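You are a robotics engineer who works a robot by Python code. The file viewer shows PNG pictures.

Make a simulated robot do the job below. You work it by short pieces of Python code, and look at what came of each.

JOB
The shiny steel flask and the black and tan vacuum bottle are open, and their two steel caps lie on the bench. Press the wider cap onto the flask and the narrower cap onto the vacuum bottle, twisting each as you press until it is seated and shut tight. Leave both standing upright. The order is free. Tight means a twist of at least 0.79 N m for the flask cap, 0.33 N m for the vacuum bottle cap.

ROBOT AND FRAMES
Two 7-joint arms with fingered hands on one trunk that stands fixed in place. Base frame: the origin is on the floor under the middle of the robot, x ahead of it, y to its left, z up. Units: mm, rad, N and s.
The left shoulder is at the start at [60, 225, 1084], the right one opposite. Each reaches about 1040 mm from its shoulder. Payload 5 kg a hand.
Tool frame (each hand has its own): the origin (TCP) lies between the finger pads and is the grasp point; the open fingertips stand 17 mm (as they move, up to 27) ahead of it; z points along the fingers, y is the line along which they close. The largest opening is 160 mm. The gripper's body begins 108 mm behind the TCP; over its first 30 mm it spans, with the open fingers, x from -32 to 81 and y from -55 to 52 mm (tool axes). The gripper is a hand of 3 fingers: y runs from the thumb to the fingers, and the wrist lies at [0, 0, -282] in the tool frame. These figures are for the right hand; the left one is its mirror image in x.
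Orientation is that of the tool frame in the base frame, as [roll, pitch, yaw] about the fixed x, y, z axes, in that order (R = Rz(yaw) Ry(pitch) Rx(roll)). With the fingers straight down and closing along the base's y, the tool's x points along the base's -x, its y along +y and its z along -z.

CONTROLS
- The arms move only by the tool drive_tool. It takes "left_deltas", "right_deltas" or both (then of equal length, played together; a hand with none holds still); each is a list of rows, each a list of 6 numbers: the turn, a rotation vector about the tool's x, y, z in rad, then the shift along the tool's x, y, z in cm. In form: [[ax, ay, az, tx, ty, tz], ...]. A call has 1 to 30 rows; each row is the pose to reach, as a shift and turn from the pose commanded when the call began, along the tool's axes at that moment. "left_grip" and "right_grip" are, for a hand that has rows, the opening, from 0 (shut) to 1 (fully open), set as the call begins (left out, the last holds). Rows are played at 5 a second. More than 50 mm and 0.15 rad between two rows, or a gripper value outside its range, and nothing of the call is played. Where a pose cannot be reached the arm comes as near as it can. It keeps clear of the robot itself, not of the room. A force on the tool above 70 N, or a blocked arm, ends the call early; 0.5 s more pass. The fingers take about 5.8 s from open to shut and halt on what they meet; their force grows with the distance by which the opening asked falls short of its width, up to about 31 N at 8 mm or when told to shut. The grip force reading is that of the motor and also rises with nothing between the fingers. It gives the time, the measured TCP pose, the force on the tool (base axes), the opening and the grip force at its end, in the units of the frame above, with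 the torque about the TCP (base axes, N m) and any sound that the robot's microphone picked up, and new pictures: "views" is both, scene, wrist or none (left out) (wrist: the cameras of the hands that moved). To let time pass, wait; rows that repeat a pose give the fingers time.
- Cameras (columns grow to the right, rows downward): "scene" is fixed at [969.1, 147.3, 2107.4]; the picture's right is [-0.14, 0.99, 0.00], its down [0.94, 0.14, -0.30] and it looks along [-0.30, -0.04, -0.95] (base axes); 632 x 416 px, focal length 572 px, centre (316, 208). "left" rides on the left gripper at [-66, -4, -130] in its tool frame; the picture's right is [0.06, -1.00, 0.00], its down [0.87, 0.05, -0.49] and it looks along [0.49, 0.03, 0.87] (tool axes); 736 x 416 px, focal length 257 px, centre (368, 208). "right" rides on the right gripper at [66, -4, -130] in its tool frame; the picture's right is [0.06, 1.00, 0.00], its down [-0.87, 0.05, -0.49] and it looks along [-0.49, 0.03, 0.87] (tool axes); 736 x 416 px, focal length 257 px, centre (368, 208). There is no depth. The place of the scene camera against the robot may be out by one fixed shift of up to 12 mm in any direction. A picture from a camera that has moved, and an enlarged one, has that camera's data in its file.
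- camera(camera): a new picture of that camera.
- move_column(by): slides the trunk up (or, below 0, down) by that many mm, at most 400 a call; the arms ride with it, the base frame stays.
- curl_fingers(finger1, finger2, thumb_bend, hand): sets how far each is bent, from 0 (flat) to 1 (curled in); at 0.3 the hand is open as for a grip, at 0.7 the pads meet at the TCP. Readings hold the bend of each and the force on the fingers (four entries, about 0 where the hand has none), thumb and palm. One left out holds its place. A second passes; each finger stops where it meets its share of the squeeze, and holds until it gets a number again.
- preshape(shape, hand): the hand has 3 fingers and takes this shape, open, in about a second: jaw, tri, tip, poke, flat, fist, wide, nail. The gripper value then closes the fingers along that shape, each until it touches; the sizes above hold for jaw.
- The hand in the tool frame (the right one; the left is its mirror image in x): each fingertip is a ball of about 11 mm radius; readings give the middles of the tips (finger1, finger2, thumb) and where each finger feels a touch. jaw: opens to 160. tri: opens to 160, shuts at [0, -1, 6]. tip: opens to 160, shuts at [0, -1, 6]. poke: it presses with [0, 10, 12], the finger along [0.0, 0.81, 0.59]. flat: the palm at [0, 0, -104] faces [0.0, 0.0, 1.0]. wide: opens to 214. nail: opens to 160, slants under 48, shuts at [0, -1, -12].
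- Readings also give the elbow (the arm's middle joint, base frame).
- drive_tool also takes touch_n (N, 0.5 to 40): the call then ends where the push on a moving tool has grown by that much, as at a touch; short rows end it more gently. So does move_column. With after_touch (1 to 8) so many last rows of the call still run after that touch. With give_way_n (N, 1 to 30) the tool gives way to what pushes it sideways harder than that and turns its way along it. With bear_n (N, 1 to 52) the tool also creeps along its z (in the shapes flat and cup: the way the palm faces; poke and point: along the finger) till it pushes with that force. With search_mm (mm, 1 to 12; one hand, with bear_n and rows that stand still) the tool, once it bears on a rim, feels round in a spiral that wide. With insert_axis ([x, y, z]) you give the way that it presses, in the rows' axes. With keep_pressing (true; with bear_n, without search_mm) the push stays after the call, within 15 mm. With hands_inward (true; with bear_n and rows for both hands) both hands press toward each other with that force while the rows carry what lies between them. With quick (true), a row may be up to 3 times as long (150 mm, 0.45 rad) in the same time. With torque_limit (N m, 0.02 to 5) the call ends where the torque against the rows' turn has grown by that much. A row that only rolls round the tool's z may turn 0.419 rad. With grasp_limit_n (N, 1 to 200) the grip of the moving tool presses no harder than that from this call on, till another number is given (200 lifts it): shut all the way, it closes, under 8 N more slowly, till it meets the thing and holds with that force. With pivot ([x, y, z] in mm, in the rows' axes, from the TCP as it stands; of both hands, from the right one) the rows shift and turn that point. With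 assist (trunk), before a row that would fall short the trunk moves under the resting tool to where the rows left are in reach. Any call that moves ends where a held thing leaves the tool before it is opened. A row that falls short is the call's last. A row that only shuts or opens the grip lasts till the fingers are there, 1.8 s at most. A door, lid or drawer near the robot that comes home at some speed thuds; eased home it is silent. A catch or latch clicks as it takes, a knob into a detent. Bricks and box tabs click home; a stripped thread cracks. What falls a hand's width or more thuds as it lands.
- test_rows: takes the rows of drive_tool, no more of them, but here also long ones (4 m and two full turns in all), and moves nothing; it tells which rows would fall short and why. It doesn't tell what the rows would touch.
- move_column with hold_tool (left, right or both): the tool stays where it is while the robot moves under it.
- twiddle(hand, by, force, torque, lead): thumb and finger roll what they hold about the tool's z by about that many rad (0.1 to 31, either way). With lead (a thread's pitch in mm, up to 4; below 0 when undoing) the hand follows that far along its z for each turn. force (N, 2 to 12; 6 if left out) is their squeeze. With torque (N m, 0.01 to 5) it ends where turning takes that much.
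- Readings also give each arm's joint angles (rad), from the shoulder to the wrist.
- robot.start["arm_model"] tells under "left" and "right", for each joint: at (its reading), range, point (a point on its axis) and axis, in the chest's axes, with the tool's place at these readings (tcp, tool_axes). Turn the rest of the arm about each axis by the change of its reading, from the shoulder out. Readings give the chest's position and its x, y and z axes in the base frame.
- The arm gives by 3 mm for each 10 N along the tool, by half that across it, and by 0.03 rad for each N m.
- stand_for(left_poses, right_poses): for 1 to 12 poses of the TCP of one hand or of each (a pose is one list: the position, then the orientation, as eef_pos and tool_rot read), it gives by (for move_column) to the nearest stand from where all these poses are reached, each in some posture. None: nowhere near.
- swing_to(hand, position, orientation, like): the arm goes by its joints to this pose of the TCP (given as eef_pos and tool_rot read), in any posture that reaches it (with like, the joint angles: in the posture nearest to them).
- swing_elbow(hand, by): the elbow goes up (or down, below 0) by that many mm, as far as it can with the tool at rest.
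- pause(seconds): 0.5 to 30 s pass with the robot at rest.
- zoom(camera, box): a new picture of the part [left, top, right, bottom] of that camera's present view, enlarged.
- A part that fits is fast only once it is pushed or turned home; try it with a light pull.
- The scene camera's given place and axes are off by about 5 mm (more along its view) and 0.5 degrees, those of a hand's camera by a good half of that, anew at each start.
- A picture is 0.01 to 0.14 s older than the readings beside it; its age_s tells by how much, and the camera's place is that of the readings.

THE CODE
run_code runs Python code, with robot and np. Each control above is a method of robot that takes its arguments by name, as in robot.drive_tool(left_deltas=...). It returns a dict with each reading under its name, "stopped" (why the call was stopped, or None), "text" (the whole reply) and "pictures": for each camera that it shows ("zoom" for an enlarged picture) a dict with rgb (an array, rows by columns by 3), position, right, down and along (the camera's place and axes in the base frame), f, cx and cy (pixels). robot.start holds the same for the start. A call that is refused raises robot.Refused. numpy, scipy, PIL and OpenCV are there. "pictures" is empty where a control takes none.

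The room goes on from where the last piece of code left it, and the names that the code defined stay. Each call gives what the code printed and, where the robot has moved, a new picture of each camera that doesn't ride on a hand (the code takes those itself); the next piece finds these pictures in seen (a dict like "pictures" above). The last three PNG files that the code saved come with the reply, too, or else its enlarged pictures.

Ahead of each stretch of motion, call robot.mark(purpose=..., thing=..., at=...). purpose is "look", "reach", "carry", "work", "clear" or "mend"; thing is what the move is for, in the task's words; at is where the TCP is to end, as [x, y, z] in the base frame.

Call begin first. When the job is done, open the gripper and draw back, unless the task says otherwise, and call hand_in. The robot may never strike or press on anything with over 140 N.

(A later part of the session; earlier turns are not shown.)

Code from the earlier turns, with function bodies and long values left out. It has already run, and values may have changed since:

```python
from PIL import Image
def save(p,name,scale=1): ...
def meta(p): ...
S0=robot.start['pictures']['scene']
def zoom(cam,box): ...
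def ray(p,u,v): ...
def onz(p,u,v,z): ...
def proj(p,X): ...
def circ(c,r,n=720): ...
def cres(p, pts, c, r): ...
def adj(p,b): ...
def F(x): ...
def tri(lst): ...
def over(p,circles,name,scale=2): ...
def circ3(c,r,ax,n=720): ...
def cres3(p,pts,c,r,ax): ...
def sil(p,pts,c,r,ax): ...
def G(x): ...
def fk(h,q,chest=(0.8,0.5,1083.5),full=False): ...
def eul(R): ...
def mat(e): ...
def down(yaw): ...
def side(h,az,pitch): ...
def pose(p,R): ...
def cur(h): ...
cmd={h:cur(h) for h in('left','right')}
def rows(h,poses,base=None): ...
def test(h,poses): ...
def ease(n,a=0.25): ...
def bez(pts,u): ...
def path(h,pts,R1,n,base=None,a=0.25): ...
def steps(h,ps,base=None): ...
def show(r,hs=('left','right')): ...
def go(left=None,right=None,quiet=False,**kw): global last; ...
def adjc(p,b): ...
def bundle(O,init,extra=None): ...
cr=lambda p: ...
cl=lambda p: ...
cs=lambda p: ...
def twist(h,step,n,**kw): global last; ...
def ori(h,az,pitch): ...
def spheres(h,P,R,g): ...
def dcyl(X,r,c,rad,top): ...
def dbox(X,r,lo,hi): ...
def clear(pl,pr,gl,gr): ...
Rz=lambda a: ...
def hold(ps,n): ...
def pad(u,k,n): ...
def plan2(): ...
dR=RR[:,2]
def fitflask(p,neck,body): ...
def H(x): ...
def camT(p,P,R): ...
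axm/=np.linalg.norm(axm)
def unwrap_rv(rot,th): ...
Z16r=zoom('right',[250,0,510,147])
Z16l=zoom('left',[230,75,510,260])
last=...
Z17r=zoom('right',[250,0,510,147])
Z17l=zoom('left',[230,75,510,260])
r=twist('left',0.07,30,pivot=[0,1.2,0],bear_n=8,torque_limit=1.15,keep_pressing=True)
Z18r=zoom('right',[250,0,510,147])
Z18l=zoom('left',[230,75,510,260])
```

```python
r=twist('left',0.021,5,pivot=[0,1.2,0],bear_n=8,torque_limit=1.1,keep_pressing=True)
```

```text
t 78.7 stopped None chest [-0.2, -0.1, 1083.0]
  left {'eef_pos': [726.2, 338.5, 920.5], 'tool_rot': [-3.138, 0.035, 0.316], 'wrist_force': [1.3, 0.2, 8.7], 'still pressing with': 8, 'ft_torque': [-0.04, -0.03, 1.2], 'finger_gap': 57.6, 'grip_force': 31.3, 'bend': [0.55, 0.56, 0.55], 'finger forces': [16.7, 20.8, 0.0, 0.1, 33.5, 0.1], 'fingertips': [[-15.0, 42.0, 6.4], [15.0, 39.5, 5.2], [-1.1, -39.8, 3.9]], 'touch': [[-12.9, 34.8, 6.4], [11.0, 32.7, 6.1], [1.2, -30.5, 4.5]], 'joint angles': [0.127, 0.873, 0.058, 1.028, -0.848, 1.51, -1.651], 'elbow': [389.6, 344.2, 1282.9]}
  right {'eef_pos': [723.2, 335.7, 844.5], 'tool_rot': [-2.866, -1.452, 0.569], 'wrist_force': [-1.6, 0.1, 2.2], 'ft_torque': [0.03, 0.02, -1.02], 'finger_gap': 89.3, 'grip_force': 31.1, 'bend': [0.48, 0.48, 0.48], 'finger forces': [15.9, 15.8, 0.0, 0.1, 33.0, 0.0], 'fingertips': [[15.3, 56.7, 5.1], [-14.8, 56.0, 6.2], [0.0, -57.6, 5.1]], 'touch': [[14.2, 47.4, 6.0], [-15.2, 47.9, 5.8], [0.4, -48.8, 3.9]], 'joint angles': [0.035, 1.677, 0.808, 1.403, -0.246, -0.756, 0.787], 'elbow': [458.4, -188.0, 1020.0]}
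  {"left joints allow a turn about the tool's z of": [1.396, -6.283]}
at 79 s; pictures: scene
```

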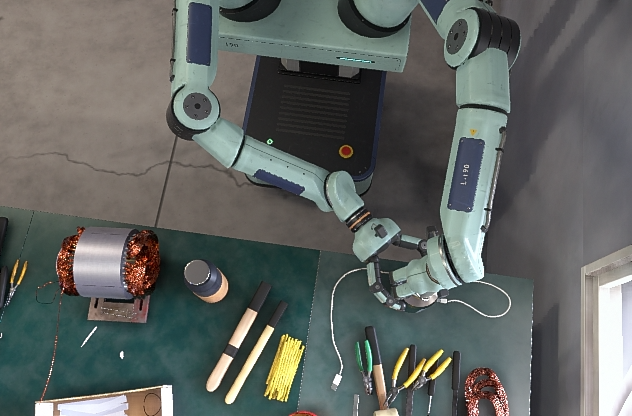

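```python
Pl,Rl=cur('left');endL=Pl+[-50,0,150]
robot.mark(purpose='clear',thing='flask',at=[float(v) for v in endL])
r=robot.drive_tool(left_deltas=[[0,0,0,0,0,-0.2]],right_deltas=[[0,0,0,0,0,0]],left_grip=0.6,right_grip=0.8) if False else robot.drive_tool(left_deltas=[[0]*6],right_deltas=[[0]*6],left_grip=0.6,right_grip=0.8)
last=r;show(r)
cmd={h:cur(h) for h in('left','right')}
if r['left_finger_gap']>88 and r['right_finger_gap']>120:
    Pl=cmd['left'][0];Pr=cmd['right'][0]
    pl=path('left',[Pl+axm*90,endL],None,8,a=0.35);pr=path('right',[Pr-110*dR,Pr-180*dR+[0,0,35]],None,8,a=0.35)
    r=go(pl,pr,views='wrist')
    save(r['pictures']['right'],'a.png',2);save(zoom('scene',[140,220,540,416]),'b.png',2);save(r['pictures']['left'],'c.png',2)
```

```text
t 80.4 stopped None chest [-0.2, 0.5, 1082.7]
  left {'eef_pos': [725.8, 338.9, 915.1], 'tool_rot': [-3.138, 0.039, 0.277], 'wrist_force': [-0.4, 0.3, -0.3], 'mean force': [0.57, 0.01, 2.8], 'ft_torque': [-0.01, 0.01, -0.03], 'finger_gap': 94.0, 'grip_force': 0.1, 'bend': [0.46, 0.46, 0.47], 'finger forces': [0.1, 0.0, 0.1, 0.1, 0.0, 0.0], 'fingertips': [[-14.4, 57.7, 6.5], [14.4, 58.1, 6.0], [-0.4, -59.3, 5.5]], 'joint angles': [0.131, 0.874, 0.063, 1.037, -0.853, 1.503, -1.682], 'elbow': [389.4, 341.9, 1283.8]}
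  right {'eef_pos': [722.8, 336.3, 844.4], 'tool_rot': [-2.868, -1.451, 0.597], 'wrist_force': [-0.4, -0.5, 0.6], 'mean force': [-0.32, 0.05, 0.61], 'ft_torque': [0.03, 0.0, 0.01], 'finger_gap': 128.3, 'grip_force': 0.0, 'bend': [0.38, 0.38, 0.38], 'finger forces': [0.0, 0.1, 0.0, 0.0, 0.0, 0.0], 'fingertips': [[15.5, 73.9, 6.0], [-15.1, 73.4, 6.9], [-0.1, -75.7, 5.0]], 'joint angles': [0.044, 1.676, 0.808, 1.398, -0.298, -0.712, 0.803], 'elbow': [458.0, -191.2, 1024.2]}
  {"left joints allow a turn about the tool's z of": [1.396, -6.283], "right joints allow a turn about the tool's z of": [3.142, -6.109]}
t 82.5 stopped None chest [-0.3, 0.5, 1082.7]
  left {'eef_pos': [676.2, 337.8, 1072.0], 'tool_rot': [-3.139, 0.035, 0.274], 'wrist_force': [0.8, -0.5, -0.6], 'ft_torque': [-0.02, 0.0, -0.01], 'finger_gap': 94.1, 'grip_force': 0.0, 'bend': [0.46, 0.46, 0.47], 'finger forces': [0.1, 0.0, 0.1, 0.0, 0.0, 0.1], 'fingertips': [[-14.4, 57.7, 6.5], [14.4, 58.1, 6.0], [-0.4, -59.3, 5.5]], 'joint angles': [0.038, 0.635, 0.026, 1.068, -0.915, 1.778, -1.817], 'elbow': [328.8, 338.5, 1363.5]}
  right {'eef_pos': [612.5, 195.0, 898.8], 'tool_rot': [-2.871, -1.452, 0.601], 'wrist_force': [0.6, 0.4, -0.1], 'ft_torque': [0.03, 0.02, 0.01], 'finger_gap': 128.3, 'grip_force': 0.2, 'bend': [0.38, 0.38, 0.38], 'finger forces': [0.0, 0.0, 0.1, 0.0, 0.0, 0.0], 'fingertips': [[15.5, 73.9, 6.0], [-15.1, 73.4, 6.9], [-0.1, -75.7, 5.0]], 'joint angles': [0.365, 1.429, 0.805, 2.077, -0.131, -1.012, 0.717], 'elbow': [445.8, -346.0, 1073.0]}
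  {"left joints allow a turn about the tool's z of": [1.222, -6.283], "right joints allow a turn about the tool's z of": [3.491, -6.109]}
at 83 s; pictures: scene, a.png, b.png, c.png
```

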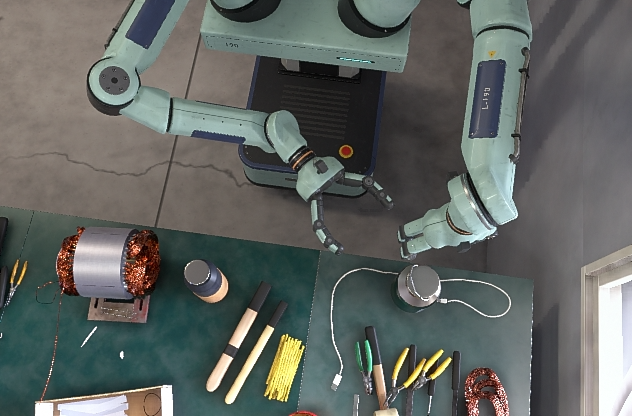

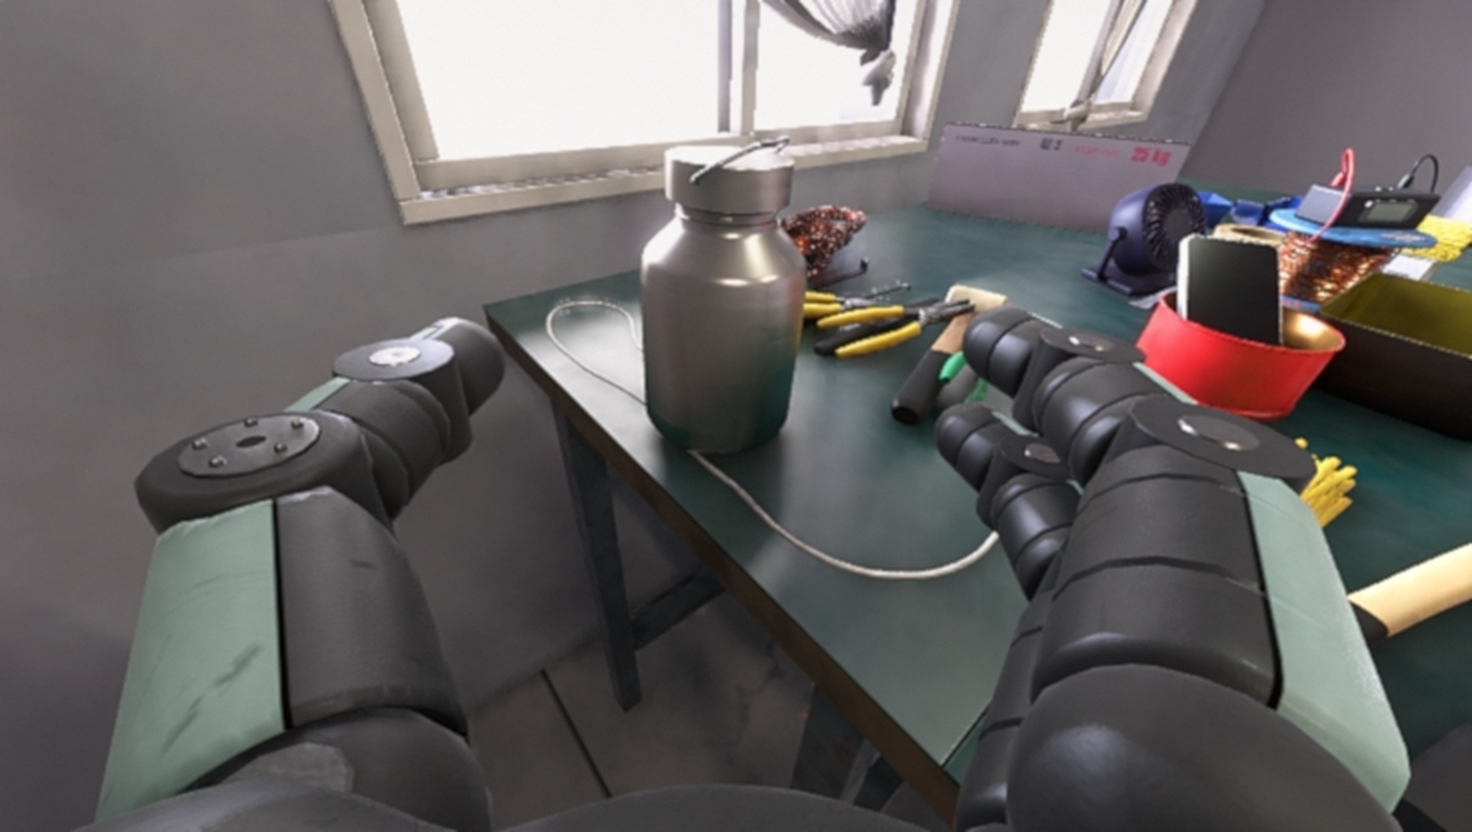

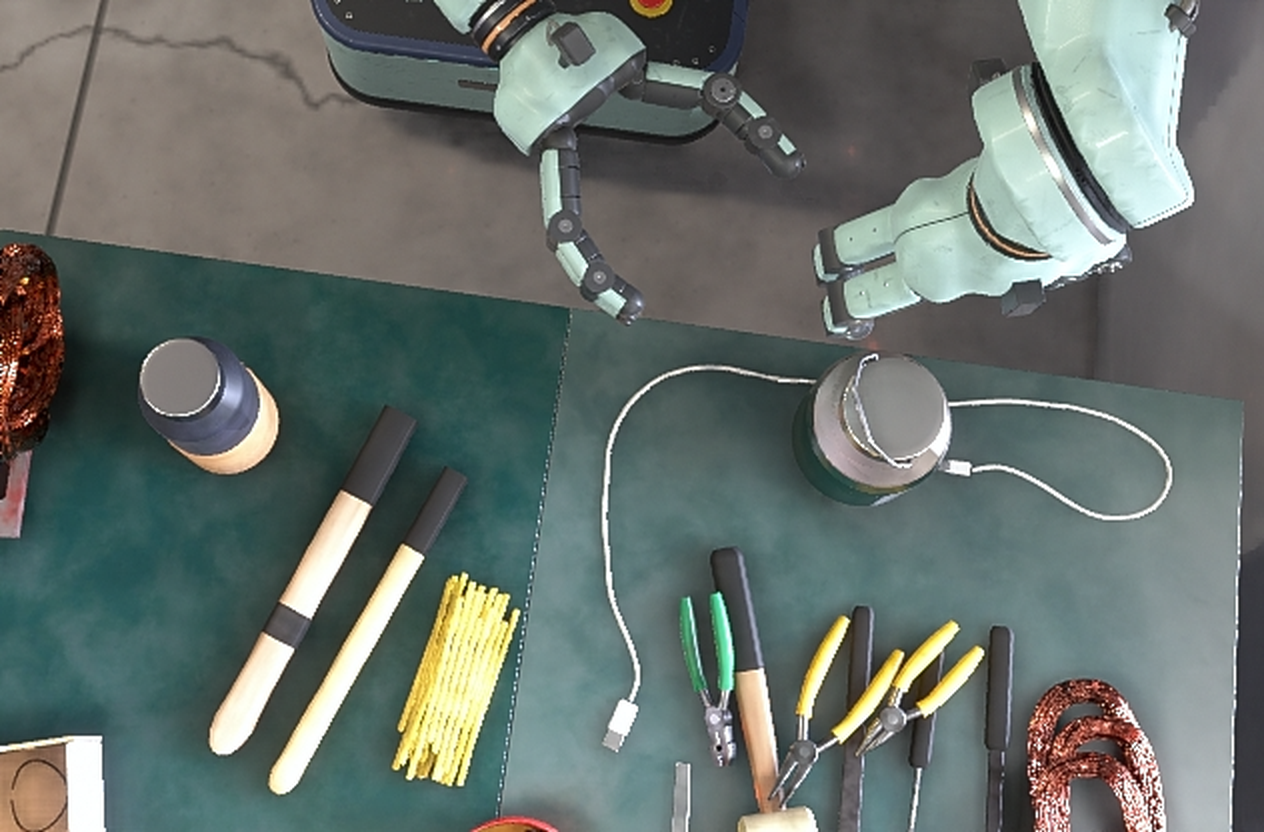

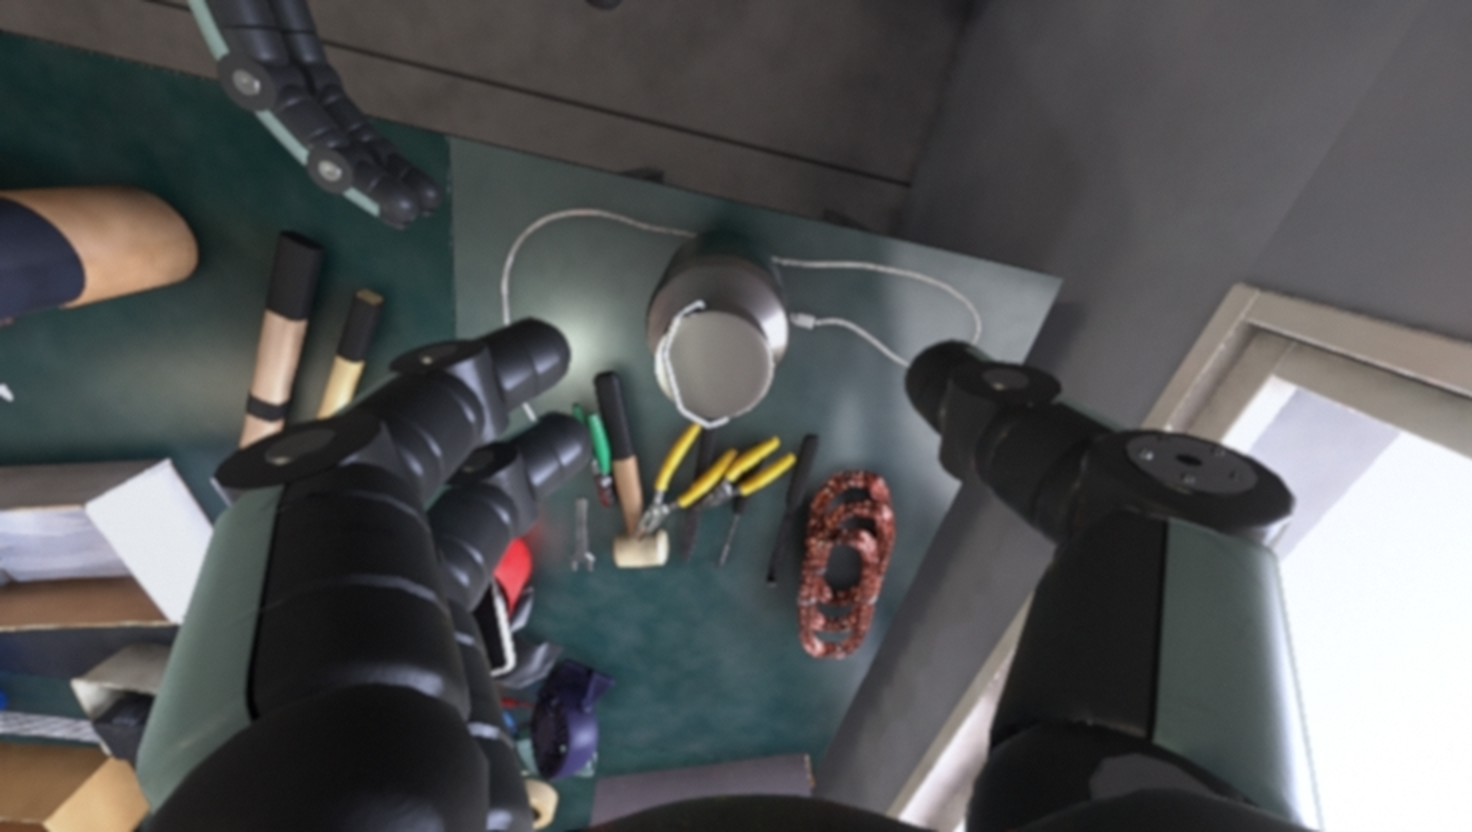

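```python
import cv2
S1=robot.camera(camera='scene')['pictures']['scene']
d=np.abs(cv2.GaussianBlur(np.asarray(S1['rgb']).astype(np.float32),(3,3),0)-cv2.GaussianBlur(np.asarray(S0['rgb']).astype(np.float32),(3,3),0)).max(2)
Image.fromarray(np.clip(d*3,0,255).astype(np.uint8)).resize((1264,832)).save('a.png')
Zb=zoom('scene',[155,245,255,315]);over(cs(Zb),[([774,-131,943],26)],'b.png')
Zf=zoom('right',[310,55,430,125]);save(Zf,'c.png',2)
```

```text
at 83 s; pictures: a.png, b.png, c.png
```

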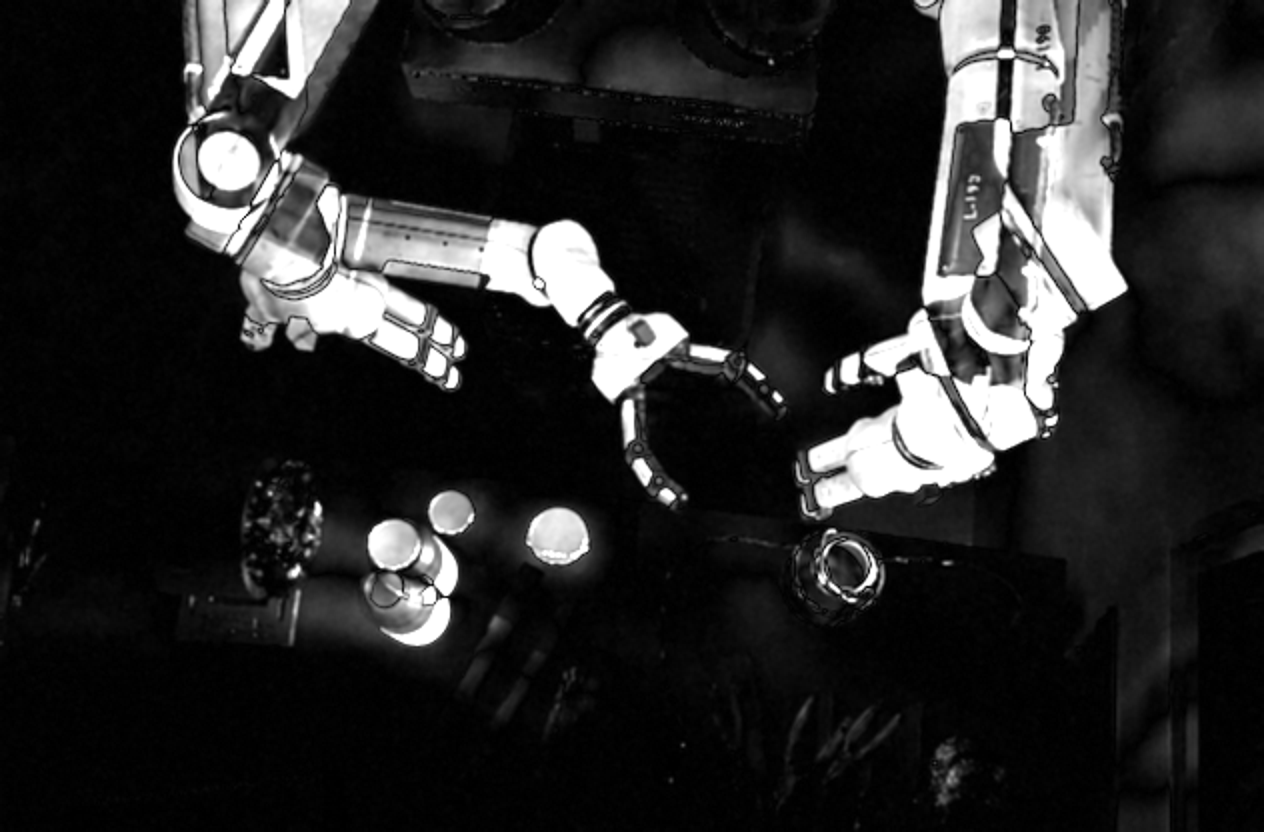

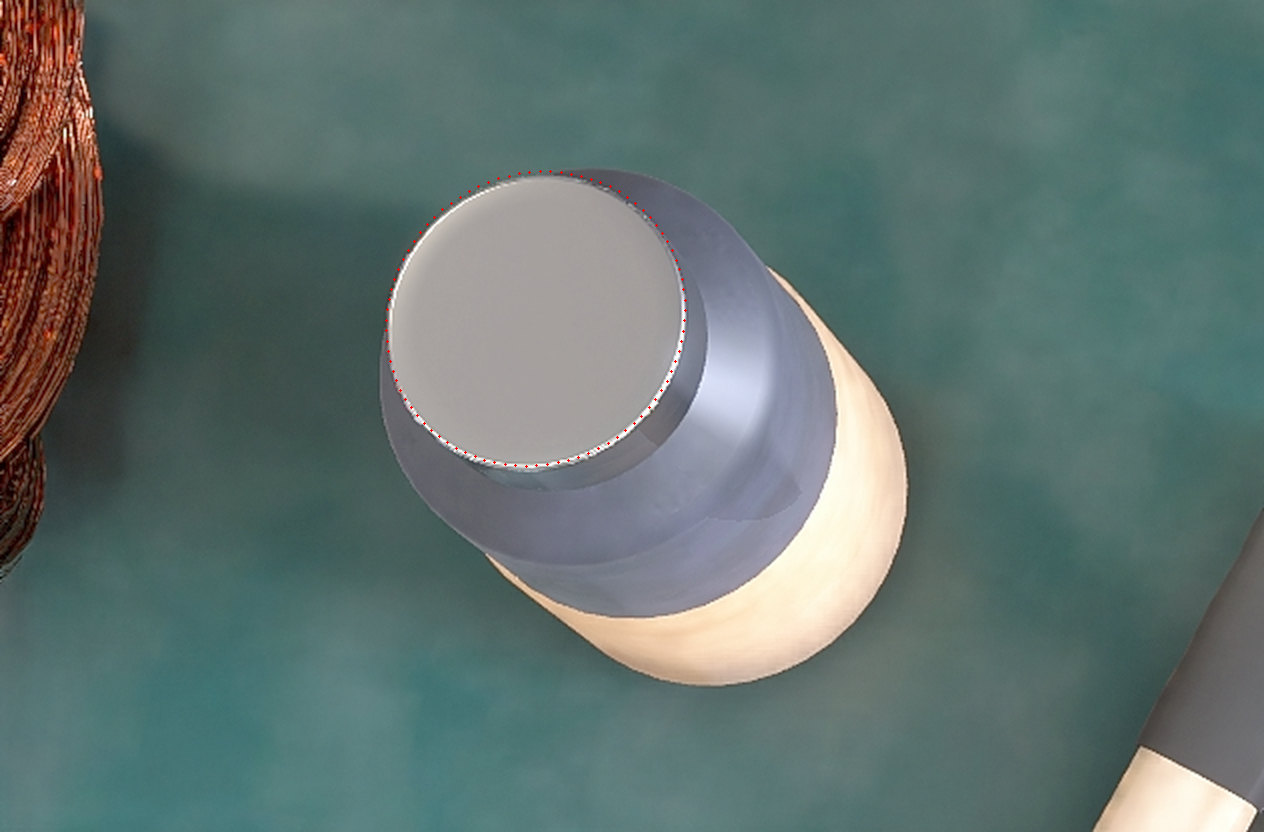

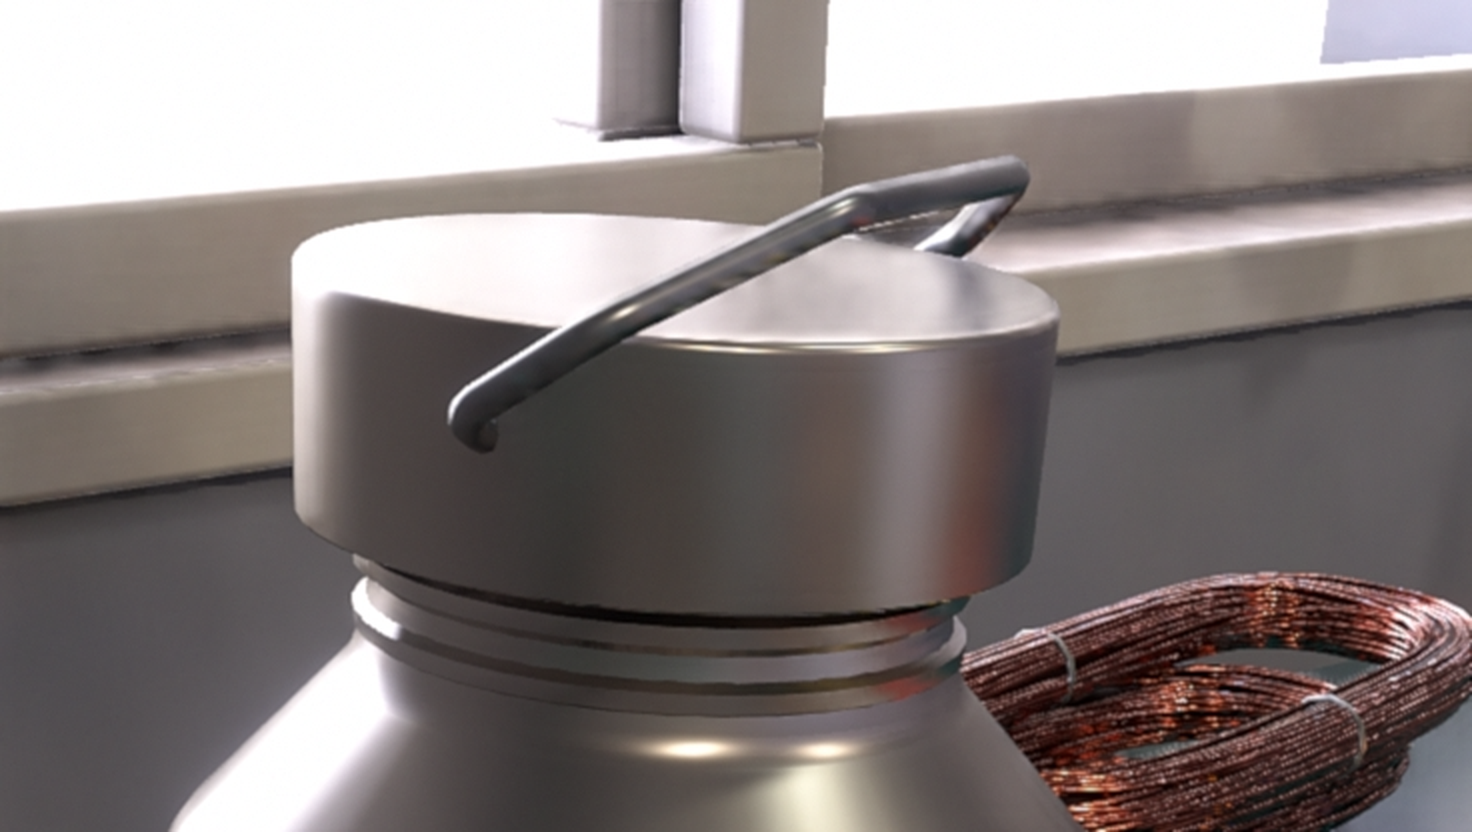

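Request:
hand_in()

```text
Handed in.
```

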